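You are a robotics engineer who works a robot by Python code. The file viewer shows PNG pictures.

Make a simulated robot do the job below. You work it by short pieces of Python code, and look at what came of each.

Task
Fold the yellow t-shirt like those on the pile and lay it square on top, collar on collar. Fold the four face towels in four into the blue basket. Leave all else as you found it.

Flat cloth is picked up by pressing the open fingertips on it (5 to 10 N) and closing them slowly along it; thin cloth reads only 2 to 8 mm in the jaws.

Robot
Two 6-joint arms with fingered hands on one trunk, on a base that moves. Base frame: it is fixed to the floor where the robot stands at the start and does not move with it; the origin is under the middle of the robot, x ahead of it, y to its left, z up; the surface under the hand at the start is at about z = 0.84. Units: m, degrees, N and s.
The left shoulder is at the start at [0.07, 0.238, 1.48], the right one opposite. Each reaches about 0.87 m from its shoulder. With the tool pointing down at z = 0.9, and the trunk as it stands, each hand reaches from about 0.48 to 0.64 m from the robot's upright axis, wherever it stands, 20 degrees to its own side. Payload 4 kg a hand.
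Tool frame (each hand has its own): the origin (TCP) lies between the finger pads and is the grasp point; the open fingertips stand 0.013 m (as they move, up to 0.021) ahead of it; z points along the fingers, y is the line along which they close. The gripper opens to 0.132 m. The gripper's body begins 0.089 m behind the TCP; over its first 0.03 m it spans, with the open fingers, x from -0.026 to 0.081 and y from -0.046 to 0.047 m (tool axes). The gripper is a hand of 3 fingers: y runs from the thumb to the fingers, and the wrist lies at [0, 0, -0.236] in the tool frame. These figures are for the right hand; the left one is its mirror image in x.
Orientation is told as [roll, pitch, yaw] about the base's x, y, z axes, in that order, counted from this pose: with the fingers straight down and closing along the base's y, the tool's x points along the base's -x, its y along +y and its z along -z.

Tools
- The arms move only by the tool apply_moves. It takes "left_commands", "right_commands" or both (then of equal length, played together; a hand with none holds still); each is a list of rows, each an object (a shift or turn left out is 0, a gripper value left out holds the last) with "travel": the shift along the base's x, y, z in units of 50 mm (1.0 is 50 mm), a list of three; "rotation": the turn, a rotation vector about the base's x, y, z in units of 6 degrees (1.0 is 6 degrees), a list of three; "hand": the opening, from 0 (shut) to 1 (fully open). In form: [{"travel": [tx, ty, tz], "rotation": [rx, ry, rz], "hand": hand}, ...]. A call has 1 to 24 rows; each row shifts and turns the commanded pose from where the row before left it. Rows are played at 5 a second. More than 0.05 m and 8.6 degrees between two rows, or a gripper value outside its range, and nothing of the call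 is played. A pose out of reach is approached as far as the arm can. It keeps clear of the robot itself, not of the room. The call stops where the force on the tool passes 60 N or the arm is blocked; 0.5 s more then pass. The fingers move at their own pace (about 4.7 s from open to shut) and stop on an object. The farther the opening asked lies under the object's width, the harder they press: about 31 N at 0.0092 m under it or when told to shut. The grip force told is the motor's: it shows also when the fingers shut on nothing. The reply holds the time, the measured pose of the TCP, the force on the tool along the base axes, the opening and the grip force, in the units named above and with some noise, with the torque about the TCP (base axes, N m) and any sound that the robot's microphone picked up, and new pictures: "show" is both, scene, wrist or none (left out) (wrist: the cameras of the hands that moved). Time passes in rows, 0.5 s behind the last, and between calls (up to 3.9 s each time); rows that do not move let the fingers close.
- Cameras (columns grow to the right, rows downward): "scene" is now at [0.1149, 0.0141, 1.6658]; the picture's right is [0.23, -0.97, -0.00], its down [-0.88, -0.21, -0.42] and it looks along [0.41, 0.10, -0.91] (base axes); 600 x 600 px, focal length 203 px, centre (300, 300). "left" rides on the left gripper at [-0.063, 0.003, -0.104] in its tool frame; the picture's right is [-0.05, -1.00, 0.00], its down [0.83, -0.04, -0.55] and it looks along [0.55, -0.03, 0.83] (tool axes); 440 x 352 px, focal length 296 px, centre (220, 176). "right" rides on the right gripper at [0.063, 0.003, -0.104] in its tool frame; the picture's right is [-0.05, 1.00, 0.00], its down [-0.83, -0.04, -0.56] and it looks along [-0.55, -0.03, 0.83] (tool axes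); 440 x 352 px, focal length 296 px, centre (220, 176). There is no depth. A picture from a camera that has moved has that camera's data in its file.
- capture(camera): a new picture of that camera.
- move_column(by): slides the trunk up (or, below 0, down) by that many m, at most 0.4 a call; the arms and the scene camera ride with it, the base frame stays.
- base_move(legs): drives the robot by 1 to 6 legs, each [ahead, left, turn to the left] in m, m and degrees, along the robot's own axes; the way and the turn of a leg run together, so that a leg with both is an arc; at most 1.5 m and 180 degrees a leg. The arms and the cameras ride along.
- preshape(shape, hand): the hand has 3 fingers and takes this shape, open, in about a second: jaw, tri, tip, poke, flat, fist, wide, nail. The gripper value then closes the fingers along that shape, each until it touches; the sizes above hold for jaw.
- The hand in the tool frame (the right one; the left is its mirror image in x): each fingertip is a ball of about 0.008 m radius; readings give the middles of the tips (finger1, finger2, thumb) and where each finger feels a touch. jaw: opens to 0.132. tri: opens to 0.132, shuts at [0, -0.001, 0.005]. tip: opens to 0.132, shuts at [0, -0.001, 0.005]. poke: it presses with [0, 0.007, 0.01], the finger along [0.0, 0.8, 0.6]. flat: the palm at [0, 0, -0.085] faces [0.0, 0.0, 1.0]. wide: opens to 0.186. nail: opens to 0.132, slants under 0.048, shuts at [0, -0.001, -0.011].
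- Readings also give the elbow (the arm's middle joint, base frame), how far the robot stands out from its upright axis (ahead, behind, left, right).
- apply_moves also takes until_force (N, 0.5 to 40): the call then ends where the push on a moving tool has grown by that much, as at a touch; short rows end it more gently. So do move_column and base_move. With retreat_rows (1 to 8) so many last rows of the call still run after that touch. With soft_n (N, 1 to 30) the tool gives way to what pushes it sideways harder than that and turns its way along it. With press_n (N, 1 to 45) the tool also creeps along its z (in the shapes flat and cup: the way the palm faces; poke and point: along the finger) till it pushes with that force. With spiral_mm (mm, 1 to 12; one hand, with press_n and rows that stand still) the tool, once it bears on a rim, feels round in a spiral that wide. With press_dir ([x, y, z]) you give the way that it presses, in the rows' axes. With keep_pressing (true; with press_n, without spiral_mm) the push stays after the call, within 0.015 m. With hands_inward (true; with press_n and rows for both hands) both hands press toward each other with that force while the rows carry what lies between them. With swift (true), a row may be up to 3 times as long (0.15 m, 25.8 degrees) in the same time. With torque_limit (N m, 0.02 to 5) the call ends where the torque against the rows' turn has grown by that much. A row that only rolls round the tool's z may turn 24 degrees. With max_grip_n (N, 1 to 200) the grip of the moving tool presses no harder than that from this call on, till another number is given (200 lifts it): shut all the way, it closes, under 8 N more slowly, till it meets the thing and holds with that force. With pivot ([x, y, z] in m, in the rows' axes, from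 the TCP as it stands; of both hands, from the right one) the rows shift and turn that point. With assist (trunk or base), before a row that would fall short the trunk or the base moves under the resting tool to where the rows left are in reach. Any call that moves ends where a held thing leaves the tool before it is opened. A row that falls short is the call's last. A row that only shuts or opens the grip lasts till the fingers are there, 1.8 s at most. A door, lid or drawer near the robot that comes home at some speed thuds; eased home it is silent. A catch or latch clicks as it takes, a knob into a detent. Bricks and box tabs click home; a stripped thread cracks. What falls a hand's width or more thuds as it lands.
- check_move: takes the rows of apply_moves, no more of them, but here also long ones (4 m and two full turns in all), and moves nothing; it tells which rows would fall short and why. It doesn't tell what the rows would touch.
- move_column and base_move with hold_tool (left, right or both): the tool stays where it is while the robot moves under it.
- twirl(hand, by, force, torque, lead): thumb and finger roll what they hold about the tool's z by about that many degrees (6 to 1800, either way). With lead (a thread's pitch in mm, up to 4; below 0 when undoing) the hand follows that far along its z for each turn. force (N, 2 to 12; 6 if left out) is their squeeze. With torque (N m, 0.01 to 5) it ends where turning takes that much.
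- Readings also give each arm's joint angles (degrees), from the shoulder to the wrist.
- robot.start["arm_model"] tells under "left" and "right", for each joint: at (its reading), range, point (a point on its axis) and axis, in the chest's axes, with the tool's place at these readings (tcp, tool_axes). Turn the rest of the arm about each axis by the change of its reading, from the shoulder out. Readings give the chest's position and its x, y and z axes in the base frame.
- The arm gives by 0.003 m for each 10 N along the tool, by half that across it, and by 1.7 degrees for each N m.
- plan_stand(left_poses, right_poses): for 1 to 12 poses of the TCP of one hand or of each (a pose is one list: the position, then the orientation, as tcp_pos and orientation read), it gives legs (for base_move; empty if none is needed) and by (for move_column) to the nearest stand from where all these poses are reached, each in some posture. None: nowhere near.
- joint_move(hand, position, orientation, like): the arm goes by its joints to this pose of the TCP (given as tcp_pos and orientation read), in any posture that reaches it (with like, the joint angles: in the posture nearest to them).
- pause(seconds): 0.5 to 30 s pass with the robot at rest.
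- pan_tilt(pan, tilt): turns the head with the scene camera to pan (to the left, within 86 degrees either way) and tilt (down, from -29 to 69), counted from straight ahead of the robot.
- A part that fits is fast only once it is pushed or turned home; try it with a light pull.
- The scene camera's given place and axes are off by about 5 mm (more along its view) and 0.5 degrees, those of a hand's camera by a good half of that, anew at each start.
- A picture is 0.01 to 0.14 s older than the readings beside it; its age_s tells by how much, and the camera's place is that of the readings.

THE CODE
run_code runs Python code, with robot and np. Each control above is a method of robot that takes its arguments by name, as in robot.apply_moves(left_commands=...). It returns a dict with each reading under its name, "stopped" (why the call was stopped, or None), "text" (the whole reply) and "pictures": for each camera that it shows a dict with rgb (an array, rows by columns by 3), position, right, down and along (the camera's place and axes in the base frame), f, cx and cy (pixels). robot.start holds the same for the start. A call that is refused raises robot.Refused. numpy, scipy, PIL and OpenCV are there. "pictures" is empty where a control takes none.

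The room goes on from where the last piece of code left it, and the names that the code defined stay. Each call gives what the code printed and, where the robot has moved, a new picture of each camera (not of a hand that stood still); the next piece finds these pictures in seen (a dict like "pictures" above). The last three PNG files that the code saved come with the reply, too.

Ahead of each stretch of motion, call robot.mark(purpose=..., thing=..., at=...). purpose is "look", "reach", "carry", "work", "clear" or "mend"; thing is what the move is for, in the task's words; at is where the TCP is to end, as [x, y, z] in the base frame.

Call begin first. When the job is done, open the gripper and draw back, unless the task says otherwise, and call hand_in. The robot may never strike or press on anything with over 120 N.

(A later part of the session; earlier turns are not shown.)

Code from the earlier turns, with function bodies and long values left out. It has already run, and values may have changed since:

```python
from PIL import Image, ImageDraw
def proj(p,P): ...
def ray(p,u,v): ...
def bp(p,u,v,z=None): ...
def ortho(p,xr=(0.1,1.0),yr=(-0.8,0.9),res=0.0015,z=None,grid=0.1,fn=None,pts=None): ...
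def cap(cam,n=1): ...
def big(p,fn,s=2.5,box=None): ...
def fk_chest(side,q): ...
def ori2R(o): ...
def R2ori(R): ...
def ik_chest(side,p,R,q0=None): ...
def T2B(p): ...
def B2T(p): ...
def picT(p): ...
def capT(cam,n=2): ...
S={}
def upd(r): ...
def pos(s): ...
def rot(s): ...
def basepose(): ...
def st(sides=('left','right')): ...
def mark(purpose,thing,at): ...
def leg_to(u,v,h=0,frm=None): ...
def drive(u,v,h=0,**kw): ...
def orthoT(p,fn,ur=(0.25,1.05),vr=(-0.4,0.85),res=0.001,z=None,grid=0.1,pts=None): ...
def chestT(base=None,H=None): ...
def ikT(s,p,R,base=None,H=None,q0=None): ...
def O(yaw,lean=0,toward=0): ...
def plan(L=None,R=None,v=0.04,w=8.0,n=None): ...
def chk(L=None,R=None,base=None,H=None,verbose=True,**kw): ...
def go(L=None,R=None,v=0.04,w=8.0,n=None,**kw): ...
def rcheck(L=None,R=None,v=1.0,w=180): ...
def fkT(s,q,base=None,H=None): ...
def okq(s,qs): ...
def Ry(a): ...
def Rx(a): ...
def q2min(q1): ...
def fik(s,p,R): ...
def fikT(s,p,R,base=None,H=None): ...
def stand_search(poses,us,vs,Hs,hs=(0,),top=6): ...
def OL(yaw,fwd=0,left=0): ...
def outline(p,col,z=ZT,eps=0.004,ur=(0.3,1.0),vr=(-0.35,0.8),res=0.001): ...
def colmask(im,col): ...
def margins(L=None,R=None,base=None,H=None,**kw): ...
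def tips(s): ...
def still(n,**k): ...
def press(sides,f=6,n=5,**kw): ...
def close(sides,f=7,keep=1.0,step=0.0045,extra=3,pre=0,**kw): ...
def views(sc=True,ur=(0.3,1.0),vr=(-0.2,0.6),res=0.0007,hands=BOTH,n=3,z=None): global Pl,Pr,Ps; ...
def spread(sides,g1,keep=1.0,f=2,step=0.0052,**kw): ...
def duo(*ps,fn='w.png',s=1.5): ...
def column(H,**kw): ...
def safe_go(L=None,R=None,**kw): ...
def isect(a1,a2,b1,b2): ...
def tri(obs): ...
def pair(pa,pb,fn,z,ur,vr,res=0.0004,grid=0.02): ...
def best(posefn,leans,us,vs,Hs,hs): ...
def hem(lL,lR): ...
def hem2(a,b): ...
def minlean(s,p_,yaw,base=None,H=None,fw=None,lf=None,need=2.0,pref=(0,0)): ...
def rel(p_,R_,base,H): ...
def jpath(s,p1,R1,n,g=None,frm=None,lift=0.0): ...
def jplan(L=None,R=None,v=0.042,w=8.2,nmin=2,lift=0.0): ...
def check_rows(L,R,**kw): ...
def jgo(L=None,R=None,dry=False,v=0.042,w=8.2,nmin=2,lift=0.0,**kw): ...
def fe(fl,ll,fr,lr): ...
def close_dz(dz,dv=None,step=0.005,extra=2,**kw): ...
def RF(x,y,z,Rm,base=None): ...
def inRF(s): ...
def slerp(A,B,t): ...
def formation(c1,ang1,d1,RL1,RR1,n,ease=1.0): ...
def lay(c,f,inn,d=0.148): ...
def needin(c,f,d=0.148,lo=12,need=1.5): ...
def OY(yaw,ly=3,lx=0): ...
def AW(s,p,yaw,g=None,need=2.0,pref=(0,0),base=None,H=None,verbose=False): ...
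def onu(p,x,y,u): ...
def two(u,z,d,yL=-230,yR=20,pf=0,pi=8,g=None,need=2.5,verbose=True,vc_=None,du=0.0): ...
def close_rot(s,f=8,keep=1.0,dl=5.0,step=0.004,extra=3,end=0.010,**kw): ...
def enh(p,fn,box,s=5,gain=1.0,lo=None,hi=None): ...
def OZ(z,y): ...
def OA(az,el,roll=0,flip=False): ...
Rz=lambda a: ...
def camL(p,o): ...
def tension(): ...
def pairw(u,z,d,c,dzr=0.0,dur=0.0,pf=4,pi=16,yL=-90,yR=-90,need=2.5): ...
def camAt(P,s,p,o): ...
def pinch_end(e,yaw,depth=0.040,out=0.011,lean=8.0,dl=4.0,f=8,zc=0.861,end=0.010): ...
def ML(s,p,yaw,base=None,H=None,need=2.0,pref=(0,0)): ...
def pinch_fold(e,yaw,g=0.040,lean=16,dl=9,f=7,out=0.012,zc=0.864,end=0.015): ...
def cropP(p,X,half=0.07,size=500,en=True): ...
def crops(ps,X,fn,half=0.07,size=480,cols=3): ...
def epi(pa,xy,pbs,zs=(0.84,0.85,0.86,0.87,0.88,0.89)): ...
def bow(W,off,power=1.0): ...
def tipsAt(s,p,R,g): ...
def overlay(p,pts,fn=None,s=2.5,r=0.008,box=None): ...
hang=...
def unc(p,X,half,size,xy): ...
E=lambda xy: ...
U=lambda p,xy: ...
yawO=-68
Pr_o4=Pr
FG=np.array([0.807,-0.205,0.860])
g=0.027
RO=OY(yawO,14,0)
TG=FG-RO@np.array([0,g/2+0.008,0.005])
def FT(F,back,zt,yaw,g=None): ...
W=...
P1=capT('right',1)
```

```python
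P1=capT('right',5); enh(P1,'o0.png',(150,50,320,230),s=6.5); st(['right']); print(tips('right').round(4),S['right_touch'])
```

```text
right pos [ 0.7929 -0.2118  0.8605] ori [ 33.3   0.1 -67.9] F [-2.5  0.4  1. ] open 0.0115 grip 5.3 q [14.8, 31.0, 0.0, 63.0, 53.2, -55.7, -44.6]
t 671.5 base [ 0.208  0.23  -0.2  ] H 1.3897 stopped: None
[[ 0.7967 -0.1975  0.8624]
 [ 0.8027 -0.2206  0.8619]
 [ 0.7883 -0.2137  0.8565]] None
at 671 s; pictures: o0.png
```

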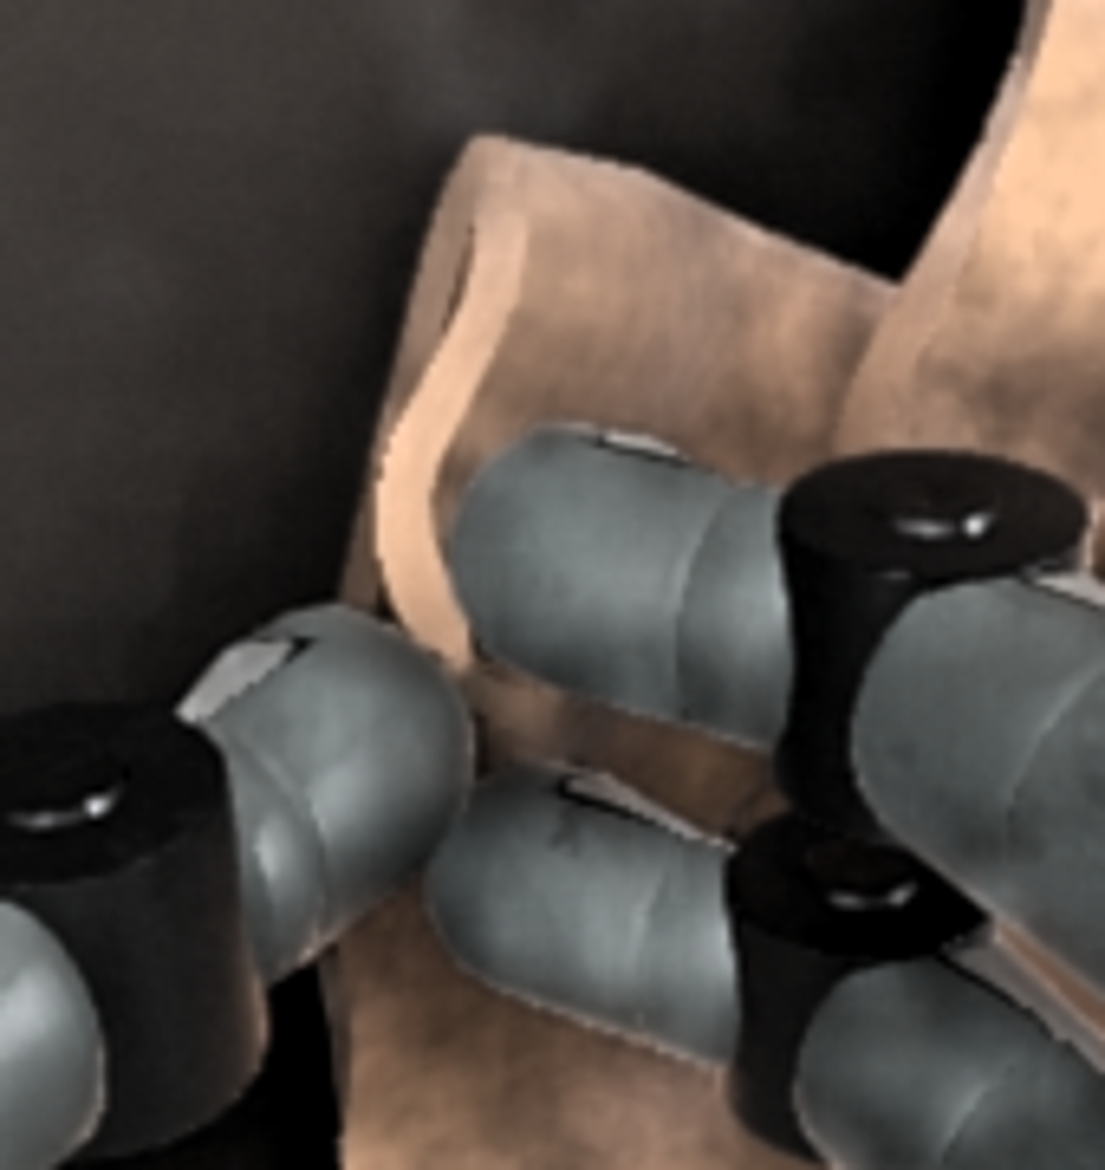

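```python
mark('mend','orange face towel',(0.787,-0.213,0.863))
print(S['right_fingertips'])
w=FT((0.807,-0.205,0.870),0.041,0.8495,yawO); print(w[2],R2ori(w[1]))
safe_go(None,[w],n=4); st(['right']); print(tips('right').round(4),S['right_fingertips'])
P1=capT('right',3); duo(P1,s=2.4)
```

```text
[[0.0118, 0.0085, 0.0033], [-0.0119, 0.0056, 0.002], [-0.0001, -0.0063, 0.0006]]
0.02883939353874567 [ 27.81497564   0.         -68.        ]
right pos [ 0.7862 -0.2129  0.8647] ori [ 27.8  -0.2 -67.9] F [-1.5  0.   2.3] open 0.0292 grip 0.0 q [16.1, 30.6, 0.0, 64.7, 46.9, -61.7, -40.3]
t 672.8 base [ 0.208  0.23  -0.2  ] H 1.3897 stopped: None
[[ 0.8017 -0.1937  0.8703]
 [ 0.8113 -0.2153  0.871 ]
 [ 0.7689 -0.2204  0.8496]] [[0.0119, 0.0217, 0.0051], [-0.0117, 0.0227, 0.0049], [-0.0004, -0.0237, 0.0046]]
at 673 s; pictures: scene, right, w.png
```

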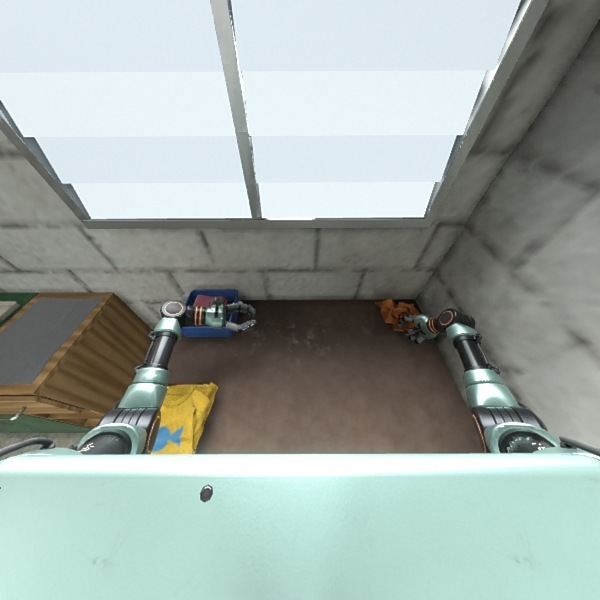

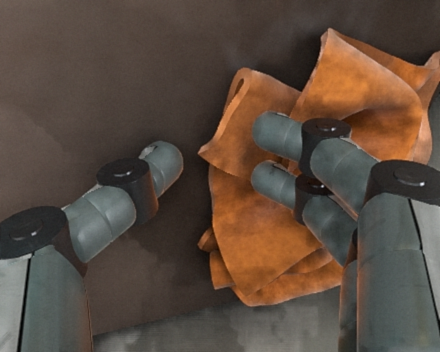

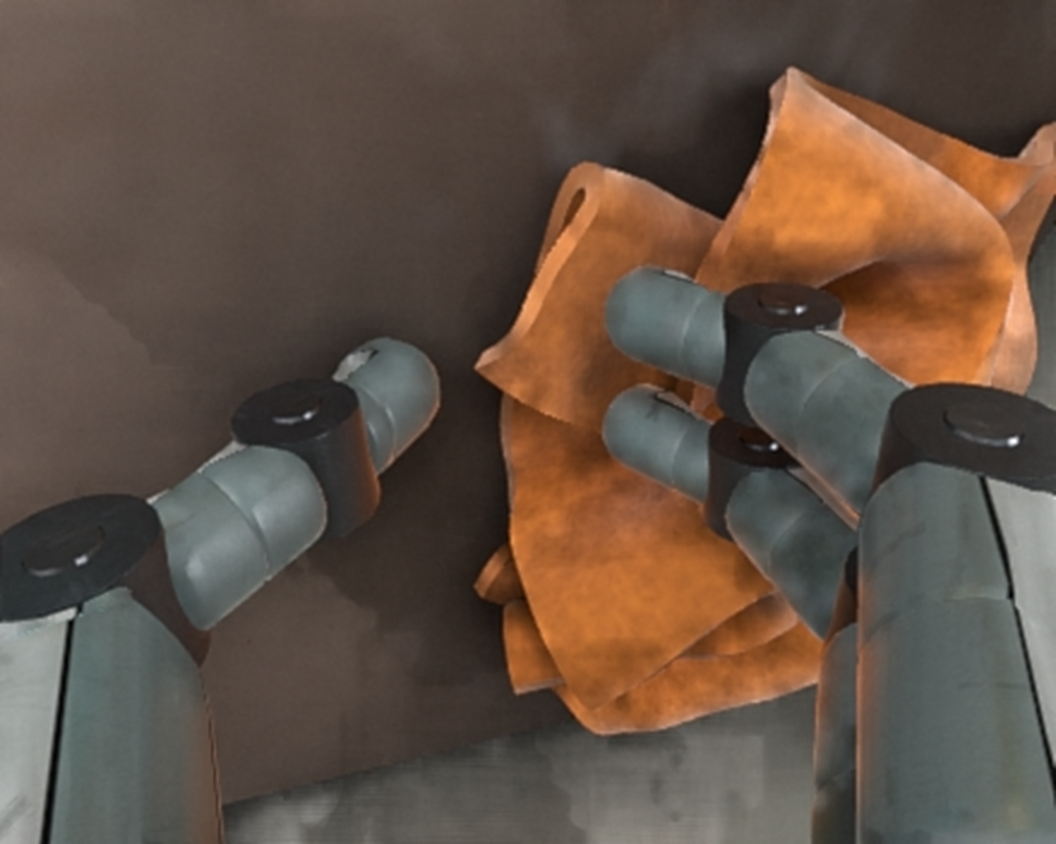

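```python
yawO=-78
W=[FT((0.813,-0.204,0.865),0.046,0.853,yawO),FT((0.820,-0.203,0.861),0.047,0.8535,yawO)]
for w in W: print(w[0].round(4),R2ori(w[1]).round(1),round(w[2],4),tipsAt('right',w[0],w[1],w[2]).round(4).tolist())
print(margins(None,W))
safe_go(None,W,v=0.008,w=8)
press(['right'],7,4); st(['right']); print(tips('right').round(4))
P1=capT('right',2); duo(P1,s=2.2)
```

```text
[ 0.7898 -0.2089  0.8635] [ 15.8   0.  -78. ] 0.0305 [[0.8105, -0.1923, 0.865], [0.8155, -0.2157, 0.865], [0.768, -0.2136, 0.853]]
[ 0.7967 -0.208   0.8618] [ 10.3   0.  -78. ] 0.0306 [[0.8175, -0.1913, 0.861], [0.8225, -0.2147, 0.861], [0.774, -0.2128, 0.8535]]
{'right': (12.6, 2, 3)}
right pos [ 0.7969 -0.2082  0.8586] ori [ 10.1   0.  -78.1] F [-3.5 -1.5  7.7] open 0.0317 grip 0.1 q [31.6, 22.5, 0.0, 50.0, 23.9, -74.9, -27.3]
t 675.4 base [ 0.208  0.23  -0.2  ] H 1.3897 stopped: None
[[ 0.817  -0.1915  0.8574]
 [ 0.8225 -0.2148  0.8586]
 [ 0.774  -0.213   0.8506]]
at 675 s; pictures: scene, right, w.png
```

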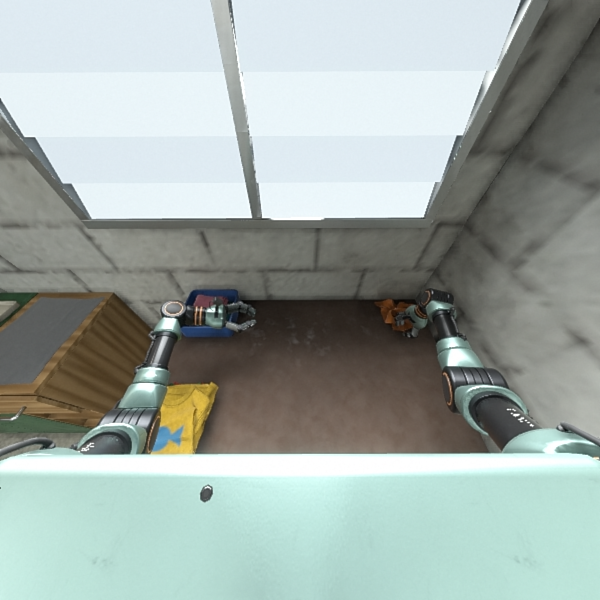

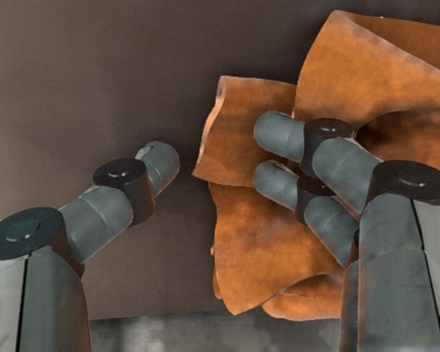

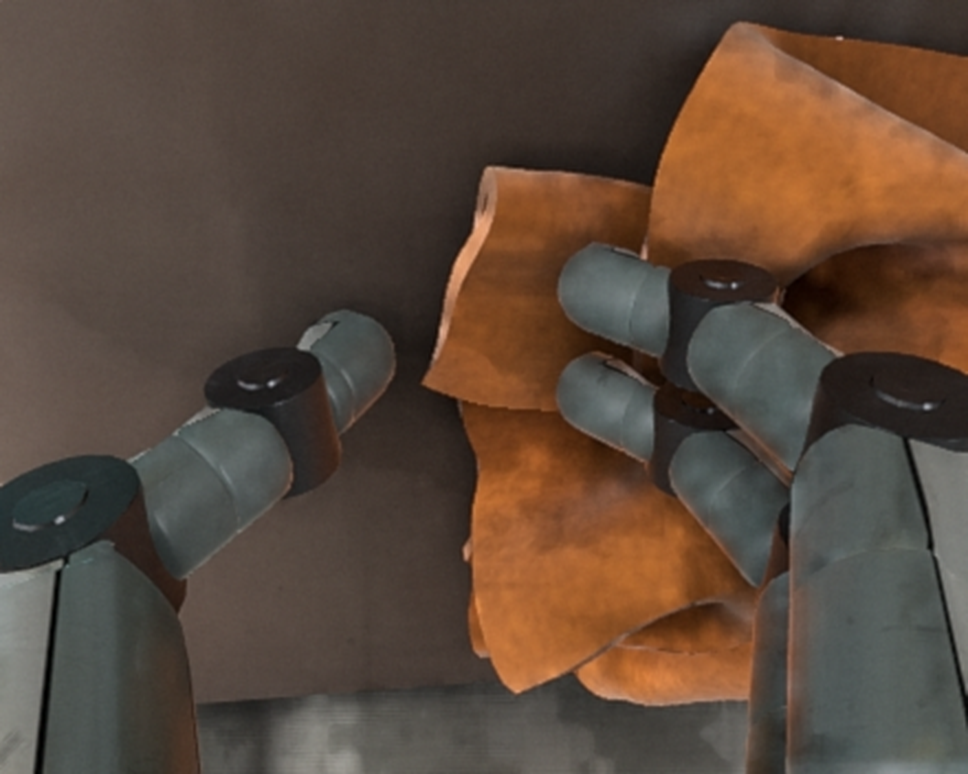

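```python
close_rot('right',7,keep=1.0,dl=11,end=0.008); st(['right']); print(tips('right').round(4),S['right_fingertips'])
P1=capT('right',2); duo(P1,s=2.2)
```

```text
right pos [ 0.8093 -0.205   0.8563] ori [ 21.1   0.1 -78.1] F [-4.  -0.2  5.3] open 0.0085 grip 30.9 q [24.7, 24.5, 0.0, 56.9, 32.2, -65.2, -27.9]
t 677.8 base [ 0.208  0.23  -0.2  ] H 1.3897 stopped: None
[[ 0.8137 -0.1914  0.8565]
 [ 0.8195 -0.2149  0.8555]
 [ 0.8058 -0.2062  0.8552]] [[0.0124, 0.0067, 0.0024], [-0.0118, 0.0071, 0.0036], [-0.0004, -0.0038, -0.0003]]
at 678 s; pictures: scene, right, w.png
```

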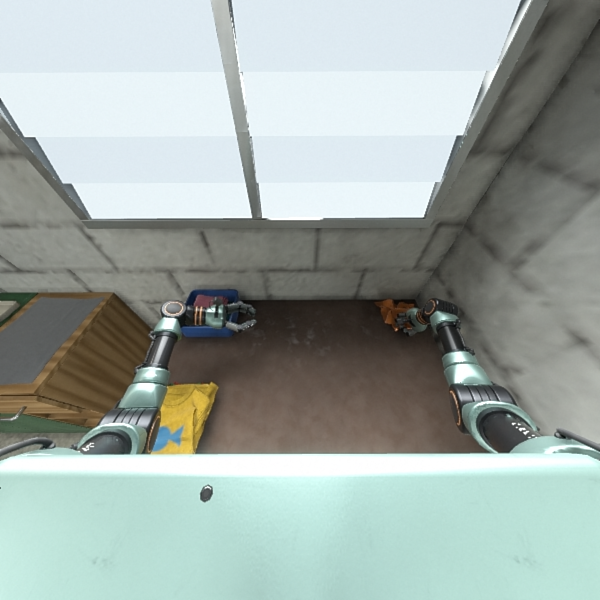

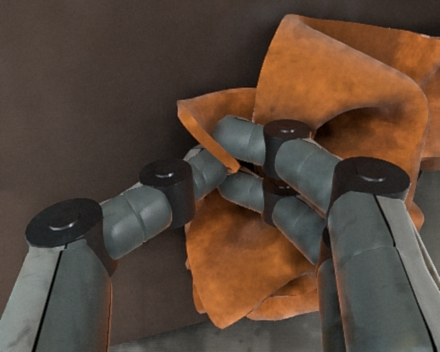

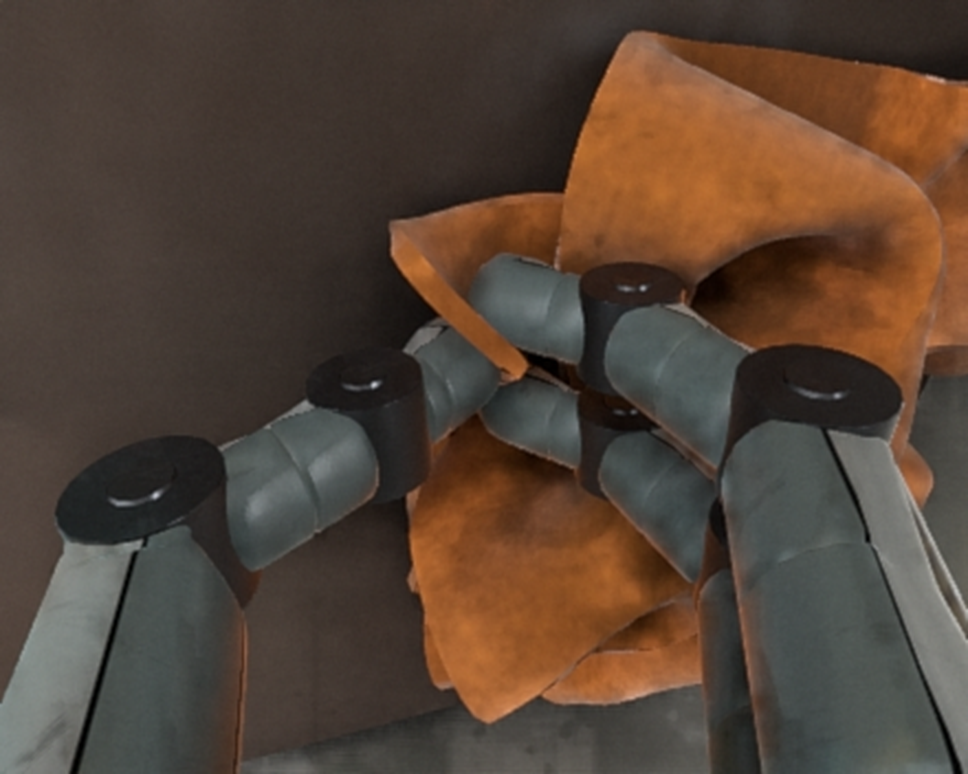

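```python
mark('carry','orange face towel',(0.715,0.177,1.2))
p=pos('right')
safe_go(None,[(p+[-0.004,0.001,0.018],OY(-78,20),None),(p+[-0.022,0.012,0.06],OY(-78,16),None)],v=[0.009,0.016]); st(['right'])
P1=capT('right',2); duo(P1,s=2.2); Ps=capT('scene',6); Image.fromarray(cropP(Ps,(0.81,-0.2,0.88),0.12,700)).save('o0.png')
```

```text
right pos [ 0.7874 -0.193   0.9138] ori [ 16.   -0.1 -78.1] F [-1.4 -0.3  0.3] open 0.0083 grip 30.9 q [21.5, 26.7, 0.0, 73.2, 30.1, -81.1, -19.7]
t 679.5 base [ 0.208  0.23  -0.2  ] H 1.3897 stopped: None
at 680 s; pictures: scene, right, w.png, o0.png
```

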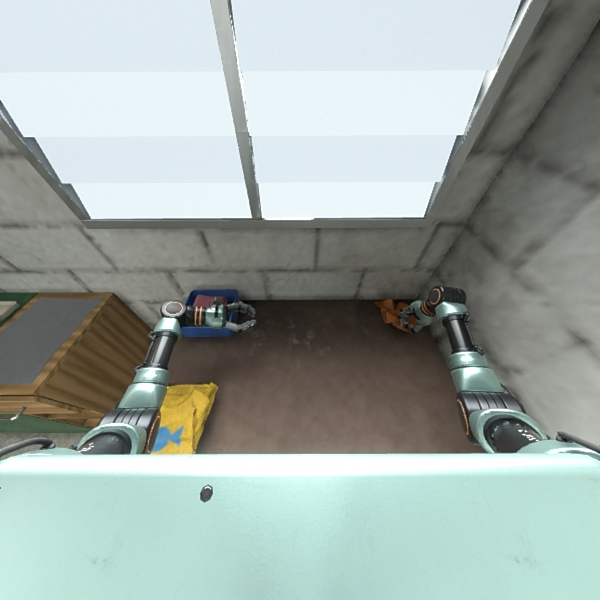

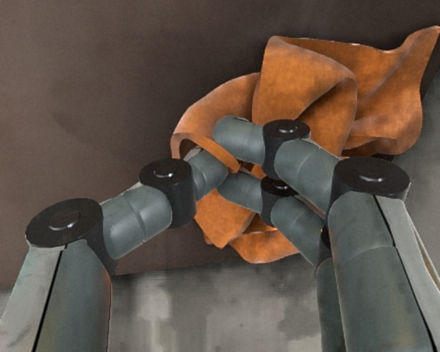

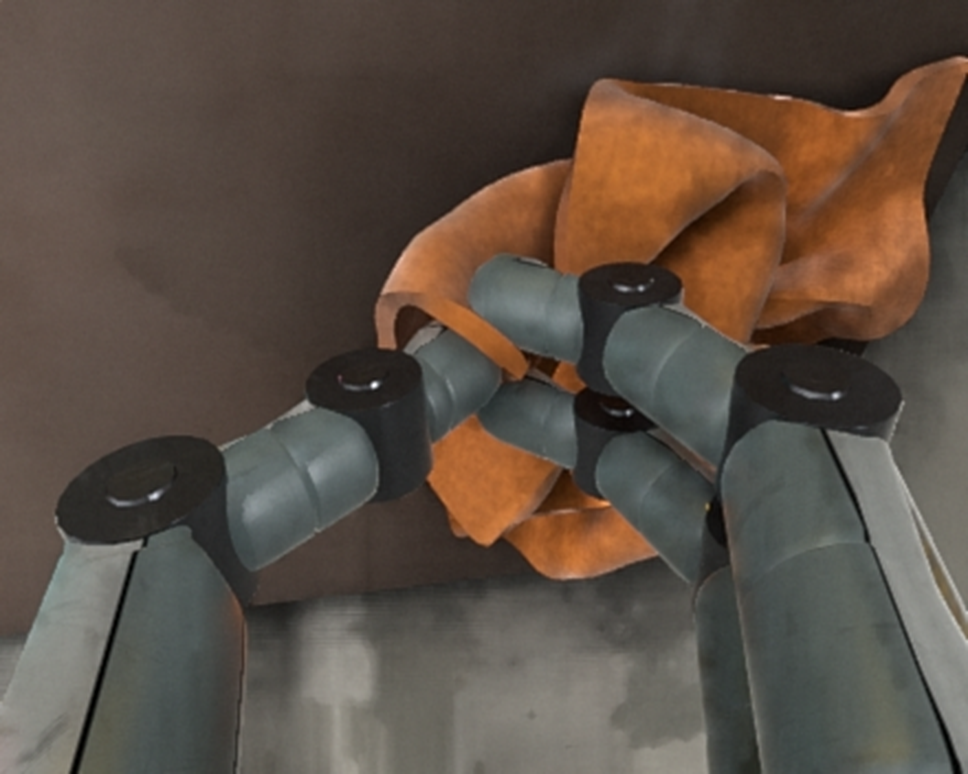

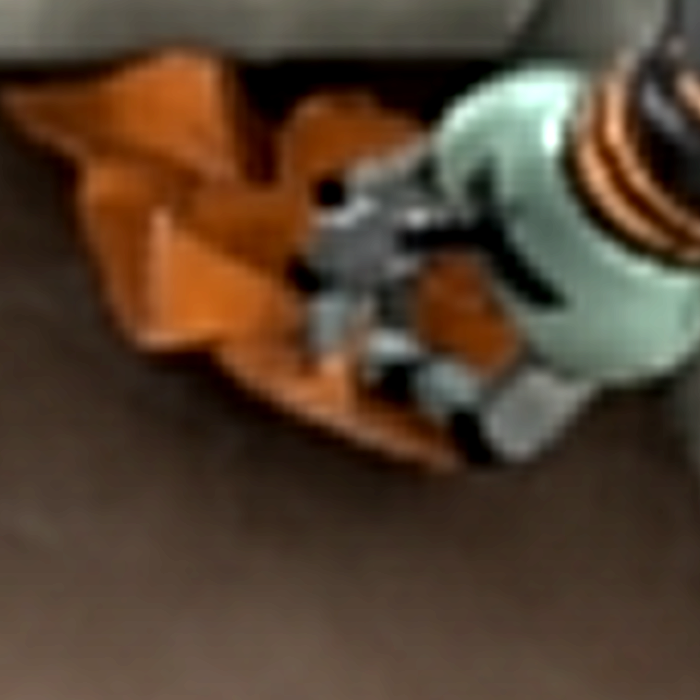

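```python
HP=np.array([0.815,0.15,1.215]); mark('carry','orange face towel',HP)
column(1.49)
wp=AW('right',HP,-90,None,need=2.5,pref=(12,18),verbose=True)
WL,WR=jgo(R=(wp[0],wp[1],None),dry=True,v=0.03)
WR2=bow(WR,(-0.01,0,0.02),0.8); print([w[0].round(3).tolist() for w in WR2][::2])
t=check_rows(None,WR2,v=0.049,w=8.5); m=margins(None,WR2,v=0.049,w=8.5); print(t[:40],m)
if t.startswith('every'):
    go(None,WR2,v=0.049,w=8.5); st()
    hang()
```

```text
right [0.815 0.15  1.215] -90 12 22
every row is in reach
right fingertips at the last pose, as now bent (base frame): [[0.836, -0.05, 1.22], [0.831, -0.072, 1.211], [0.823, -0.059, 1.216]] {'right': (2.8, 14, 15)} min z {'right': np.float64(1.019)}
[[0.792, -0.166, 1.026], [0.8, -0.114, 1.052], [0.808, -0.064, 1.078], [0.814, -0.016, 1.104], [0.819, 0.029, 1.131], [0.821, 0.072, 1.158], [0.82, 0.113, 1.186], [0.815, 0.15, 1.215]]
every row is in reach
right fingertips a {'right': (2.8, 14, 15)}
left pos [0.751  0.4005 1.1097] ori [  0.2 -69.9 -78.3] F [0.8 0.  0.6] open 0.0237 grip 0.1 q [15.5, 20.5, 0.0, 75.8, 89.2, -84.0, 4.4]
right pos [0.8152 0.1495 1.2165] ori [ 12.6  21.8 -87.5] F [-1.1  0.2  0.6] open 0.008 grip 31.4 q [38.5, -11.1, 0.0, 89.1, 12.9, -113.0, 12.2]
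t 685.9 base [ 0.208  0.23  -0.2  ] H 1.4898 stopped: None
at 690 s; pictures: scene, right, left, w.png, o0.png
```

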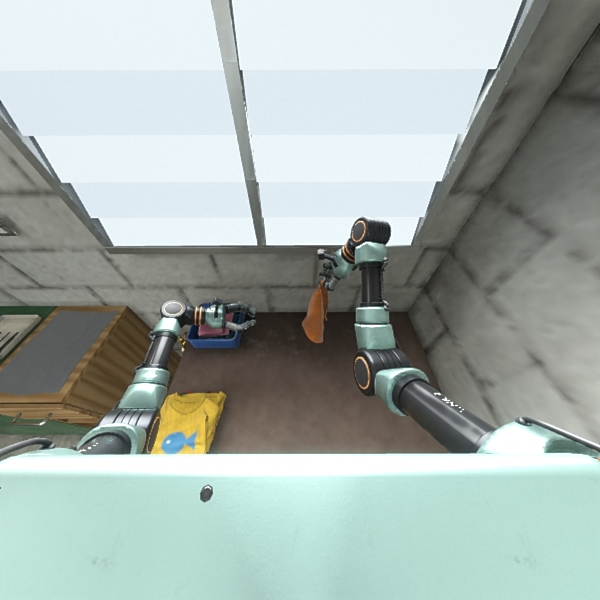

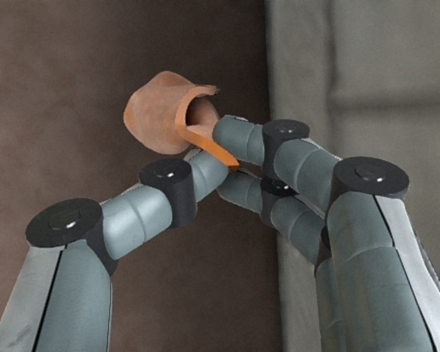

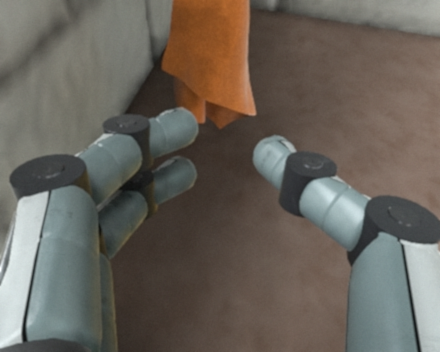

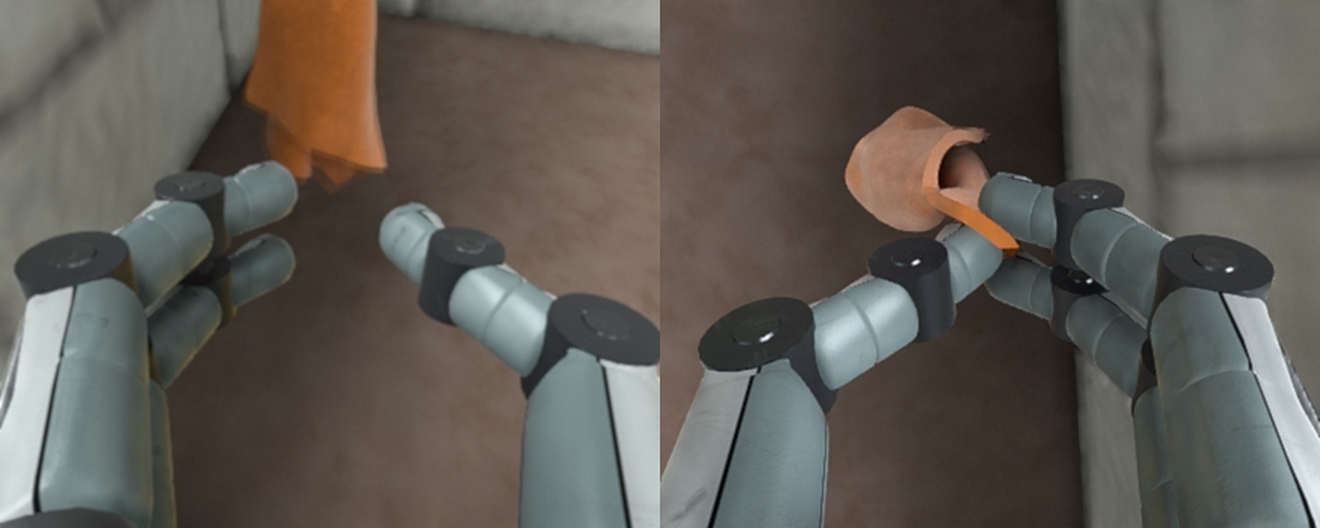

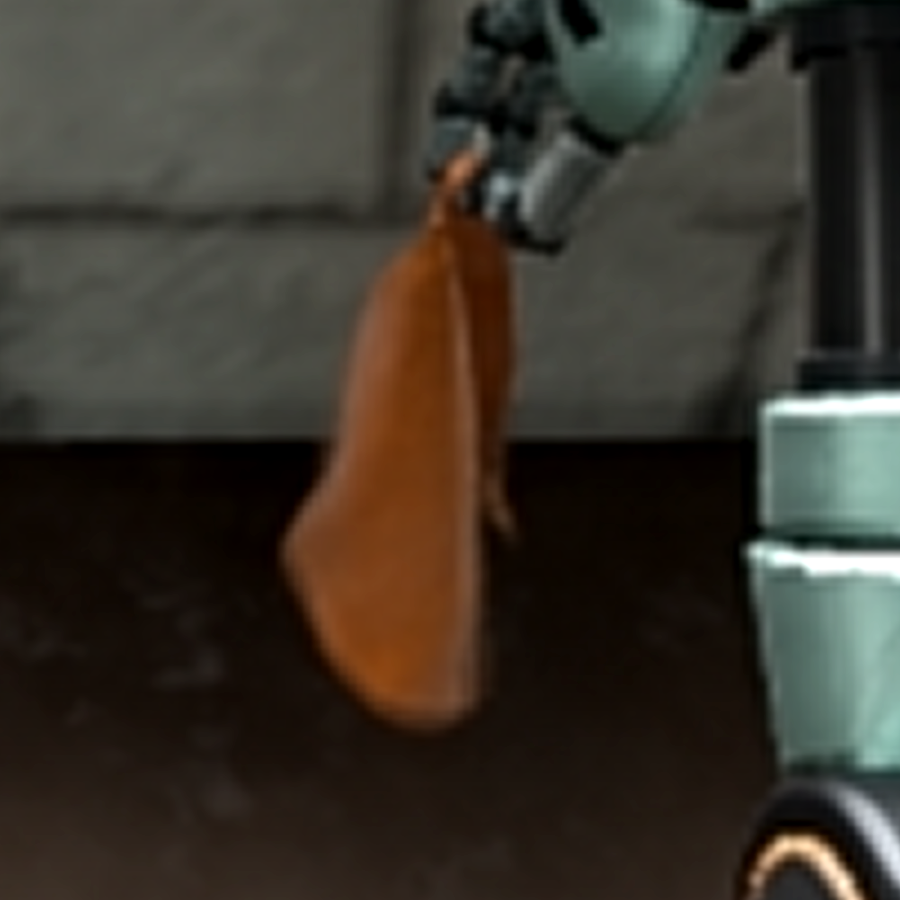

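```python
Ps=capT('scene',4); Pl=capT('left',1); Pr=capT('right',1); X0=pos('right')+[0,0,-0.17]
Image.fromarray(cropP(Ps,X0,0.17,900)).save('o0.png'); enh(Pl,'o1.png',(130,0,290,150),s=6); enh(Pr,'o2.png',(110,55,270,200),s=6.5)
```

```text
at 690 s; pictures: o0.png, o1.png, o2.png
```

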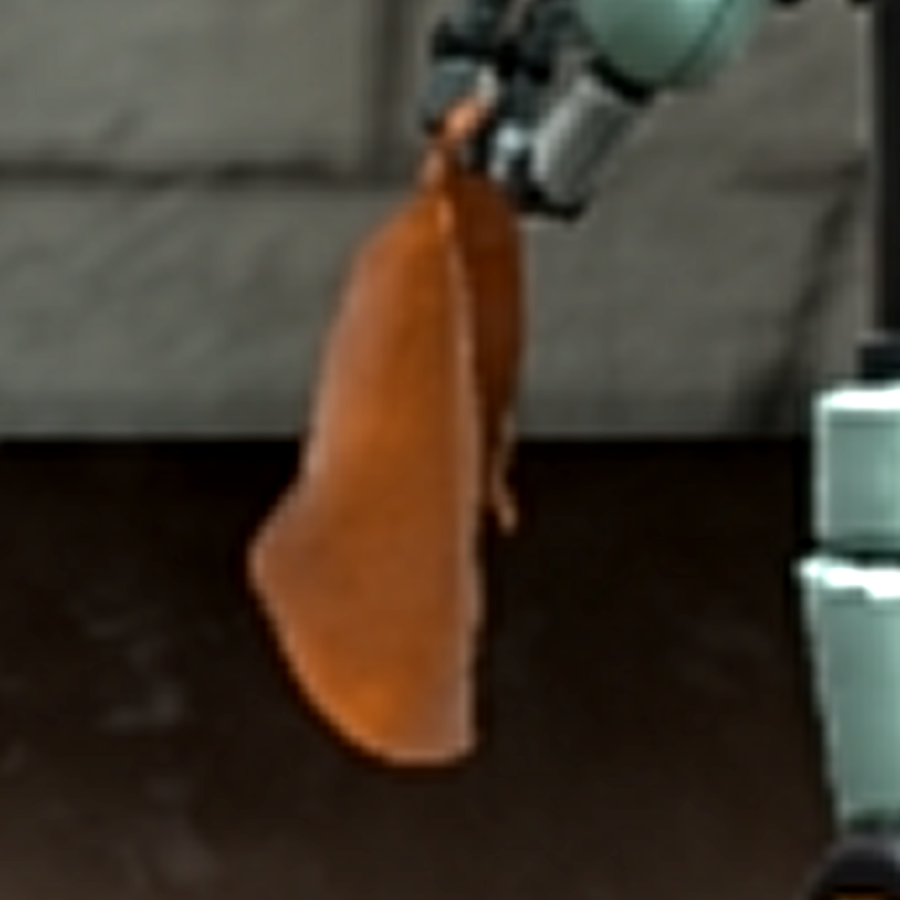

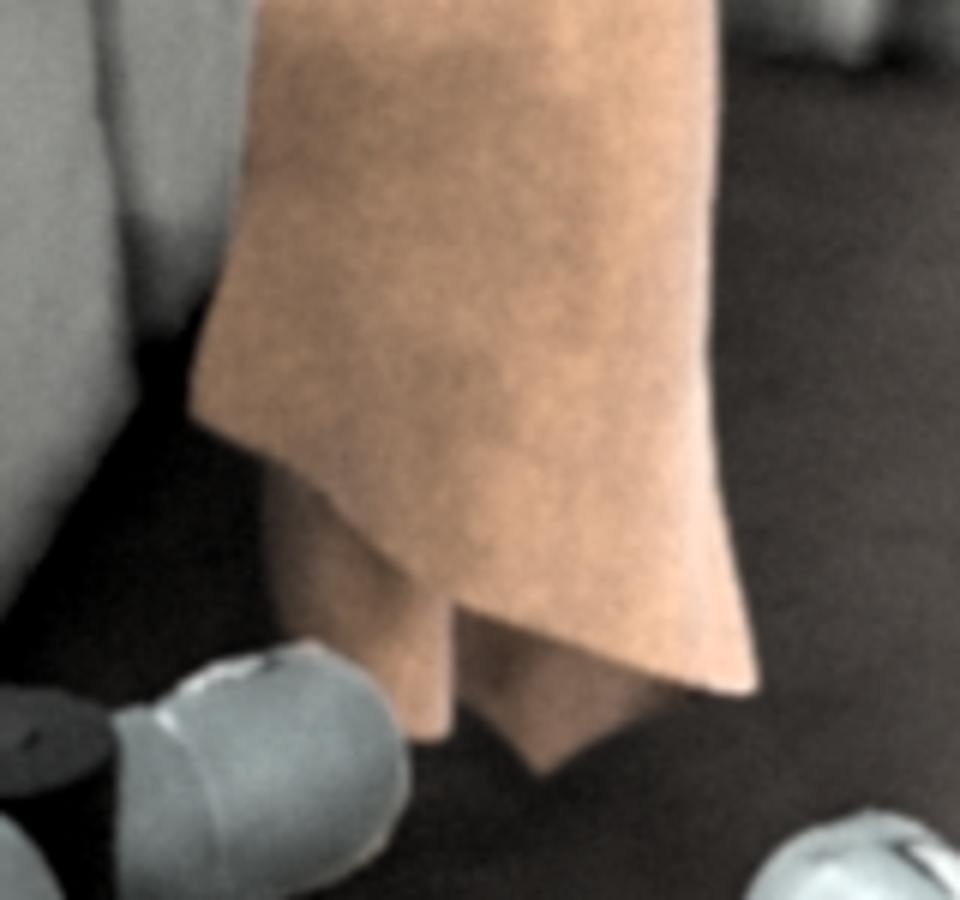

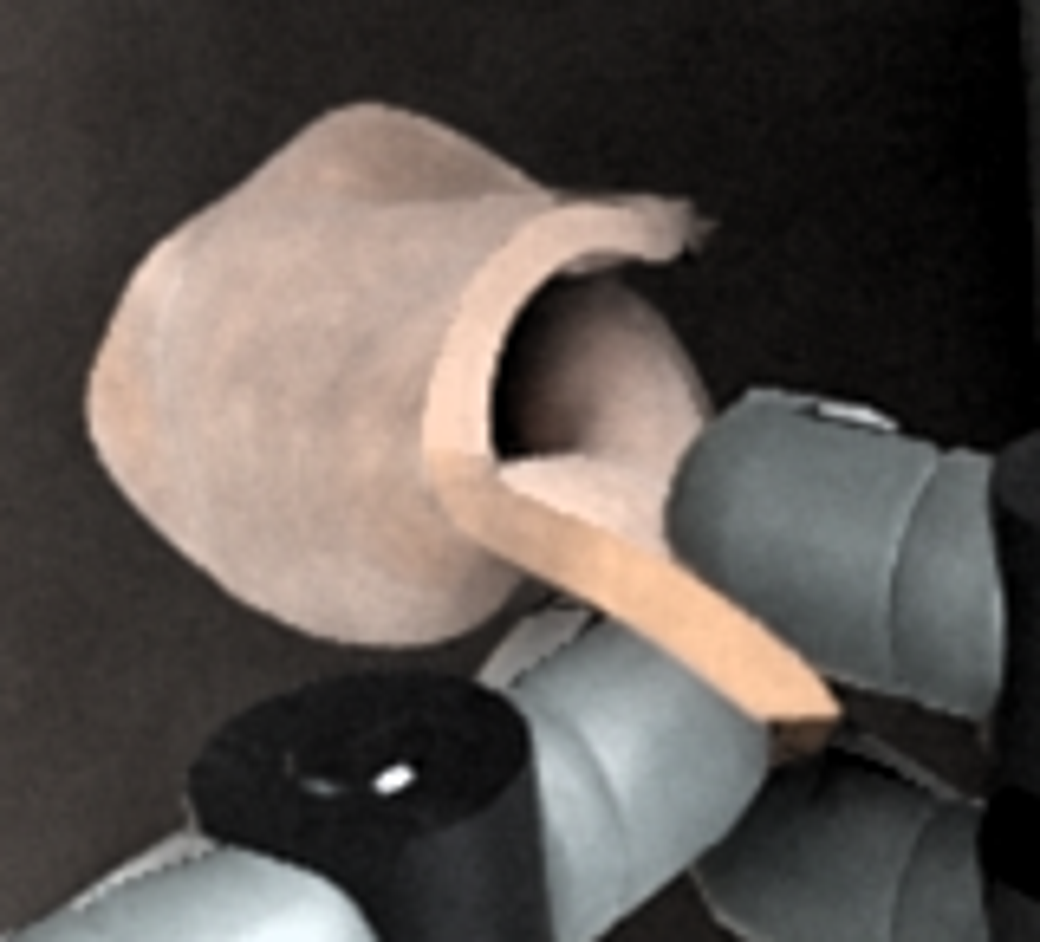

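```python
El=lambda xy:(xy[0]/6+129.6,xy[1]/6-0.4); Er=lambda xy:(xy[0]/6.5+109.6,xy[1]/6.5+54.6); Us=lambda xy: unc(Ps,X0,0.17,900,xy)
cA=tri([(Pl,El((193,410))),(Pr,Er((712,225)))]); print('corner A',cA, (proj(Ps,cA[0])[0]-proj(Ps,X0)[0]))
print('bulge',tri([(Ps,Us((252,558))),(Pr,Er((370,102)))]))
print('near lobe',tri([(Pl,El((757,690))),(Pr,Er((88,405)))]))
print('corner B on u',[onu(Ps,*Us((507,528)),u_).round(3).tolist() for u_ in (0.80,0.82,0.84,0.86)])
print('lowest',[onu(Pl,*El((542,775)),u_).round(3).tolist() for u_ in (0.795,0.80,0.81,0.82)], [onu(Pl,*El((440,740)),u_).round(3).tolist() for u_ in (0.815,0.83,0.84)])
for y in (-30,-10,10): print(y,ML('right',(0.815,0.165,1.215),y,pref=(12,22)))
```

```text
corner A (array([0.8598, 0.195 , 1.0008]), [1.6, 1.6]) [-12.19429358  -2.09375369]
bulge (array([0.8043, 0.2217, 0.988 ]), [0.5, 2.1])
near lobe (array([0.7458, 0.1747, 0.9414]), [0.7, 0.7])
corner B on u [[0.8, 0.126, 1.016], [0.82, 0.121, 0.987], [0.84, 0.117, 0.957], [0.86, 0.112, 0.928]]
lowest [[0.795, 0.163, 0.891], [0.8, 0.135, 0.863], [0.81, 0.079, 0.807], [0.82, 0.023, 0.751]] [[0.815, 0.186, 0.919], [0.83, 0.129, 0.863], [0.84, 0.091, 0.825]]
-30 (12, 24)
-10 (12, 24)
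10 (12, 24)
at 690 s; pictures: none, as the robot has not moved
```

```python
mark('reach','orange face towel',(0.77,0.19,1.025))
Rw=AW('right',(0.83,0.172,1.215),20,None,need=2,pref=(14,24),verbose=True)
WL,WR=jgo(L=((0.77,0.30,1.045),OA(-84,18),0.026),R=Rw,dry=True)
print([w[0].round(3).tolist() for w in WR][::3])
jgo(L=((0.77,0.30,1.045),OA(-84,18),0.026),R=Rw); st()
hang(); hang(n=1); X0=pos('right')+[0,0,-0.17]
```

```text
right [0.83  0.172 1.215] 20 14 24
every row is in reach
left fingertips at the last pose, as now bent (base frame): [[0.839, 0.083, 1.055], [0.84, 0.091, 1.032], [0.799, 0.094, 1.044]]
right fingertips at the last pose, as now bent (base frame): [[0.835, -0.036, 1.21], [0.858, -0.035, 1.218], [0.847, -0.046, 1.214]] {'left': (12.8, 13, 14), 'right': (2.6, 12, 14)} min z {'left': np.float64(1.045), 'right': np.float64(1.215)}
[[0.816, 0.151, 1.216], [0.82, 0.156, 1.216], [0.823, 0.161, 1.216], [0.826, 0.166, 1.215], [0.829, 0.17, 1.215]]
left pos [0.7701 0.2991 1.0455] ori [ -0.3 -72.1 -83.9] F [1.  0.1 0.7] open 0.0253 grip 0.0 q [25.5, 5.9, 0.0, 52.3, 78.3, -84.1, -10.9]
right pos [0.8303 0.1717 1.2146] ori [ 18.8 -20.9  16.4] F [-1.6  0.4  0.9] open 0.0062 grip 31.2 q [39.1, -13.0, 0.0, 86.2, 12.6, -108.3, -97.5]
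t 692.9 base [ 0.208  0.23  -0.2  ] H 1.4898 stopped: None
at 695 s; pictures: scene, right, left, w.png, o0.png
```

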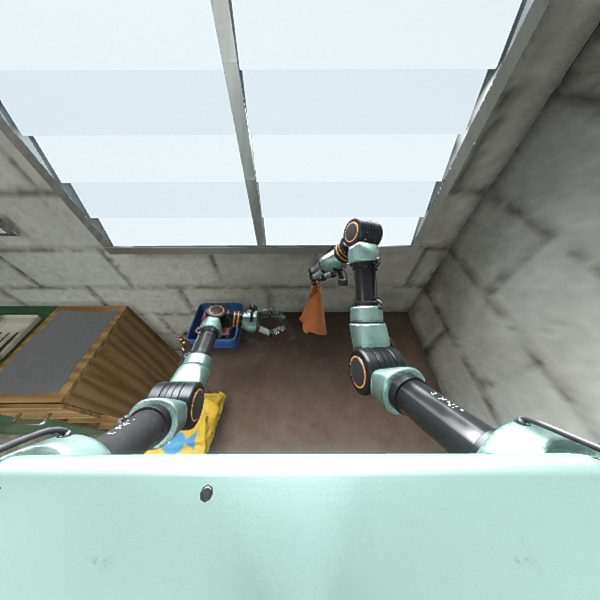

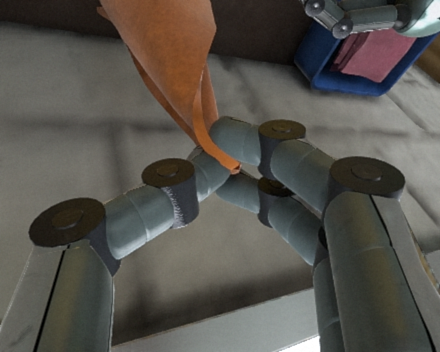

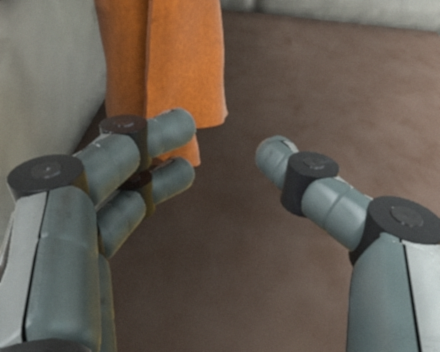

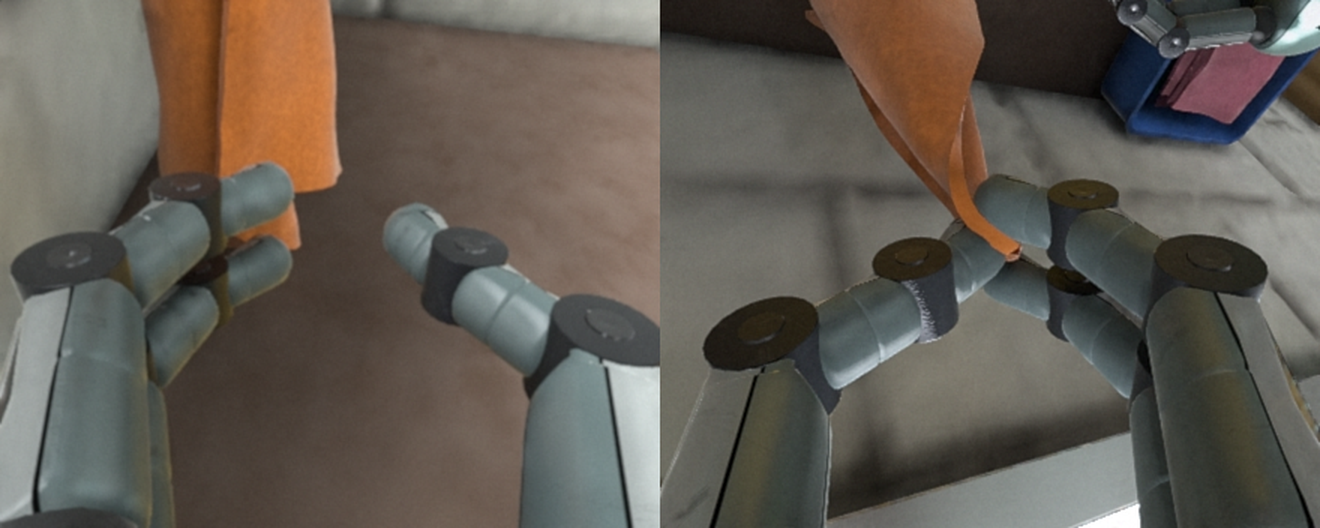

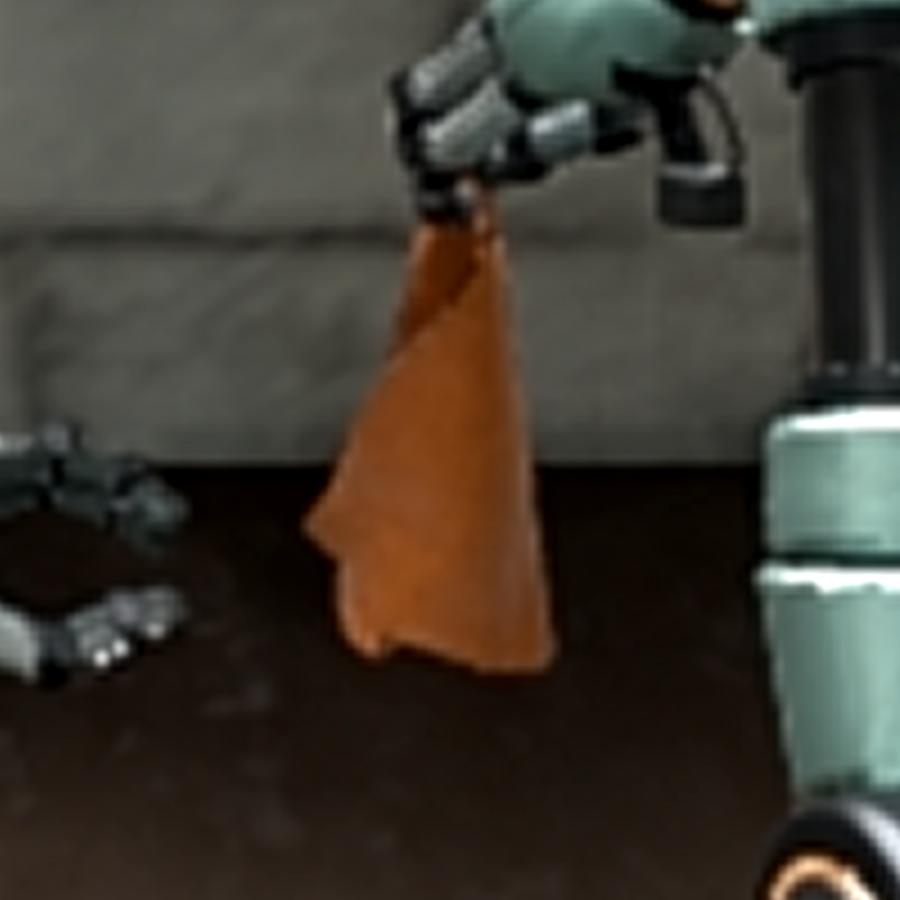

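```python
Ps=capT('scene',4); Pl=capT('left',2); Pr=capT('right',2)
Image.fromarray(cropP(Ps,X0,0.17,900)).save('o0.png'); enh(Pl,'o1.png',(80,0,260,190),s=5); enh(Pr,'o2.png',(80,0,260,180),s=5)
```

```text
at 695 s; pictures: o0.png, o1.png, o2.png
```

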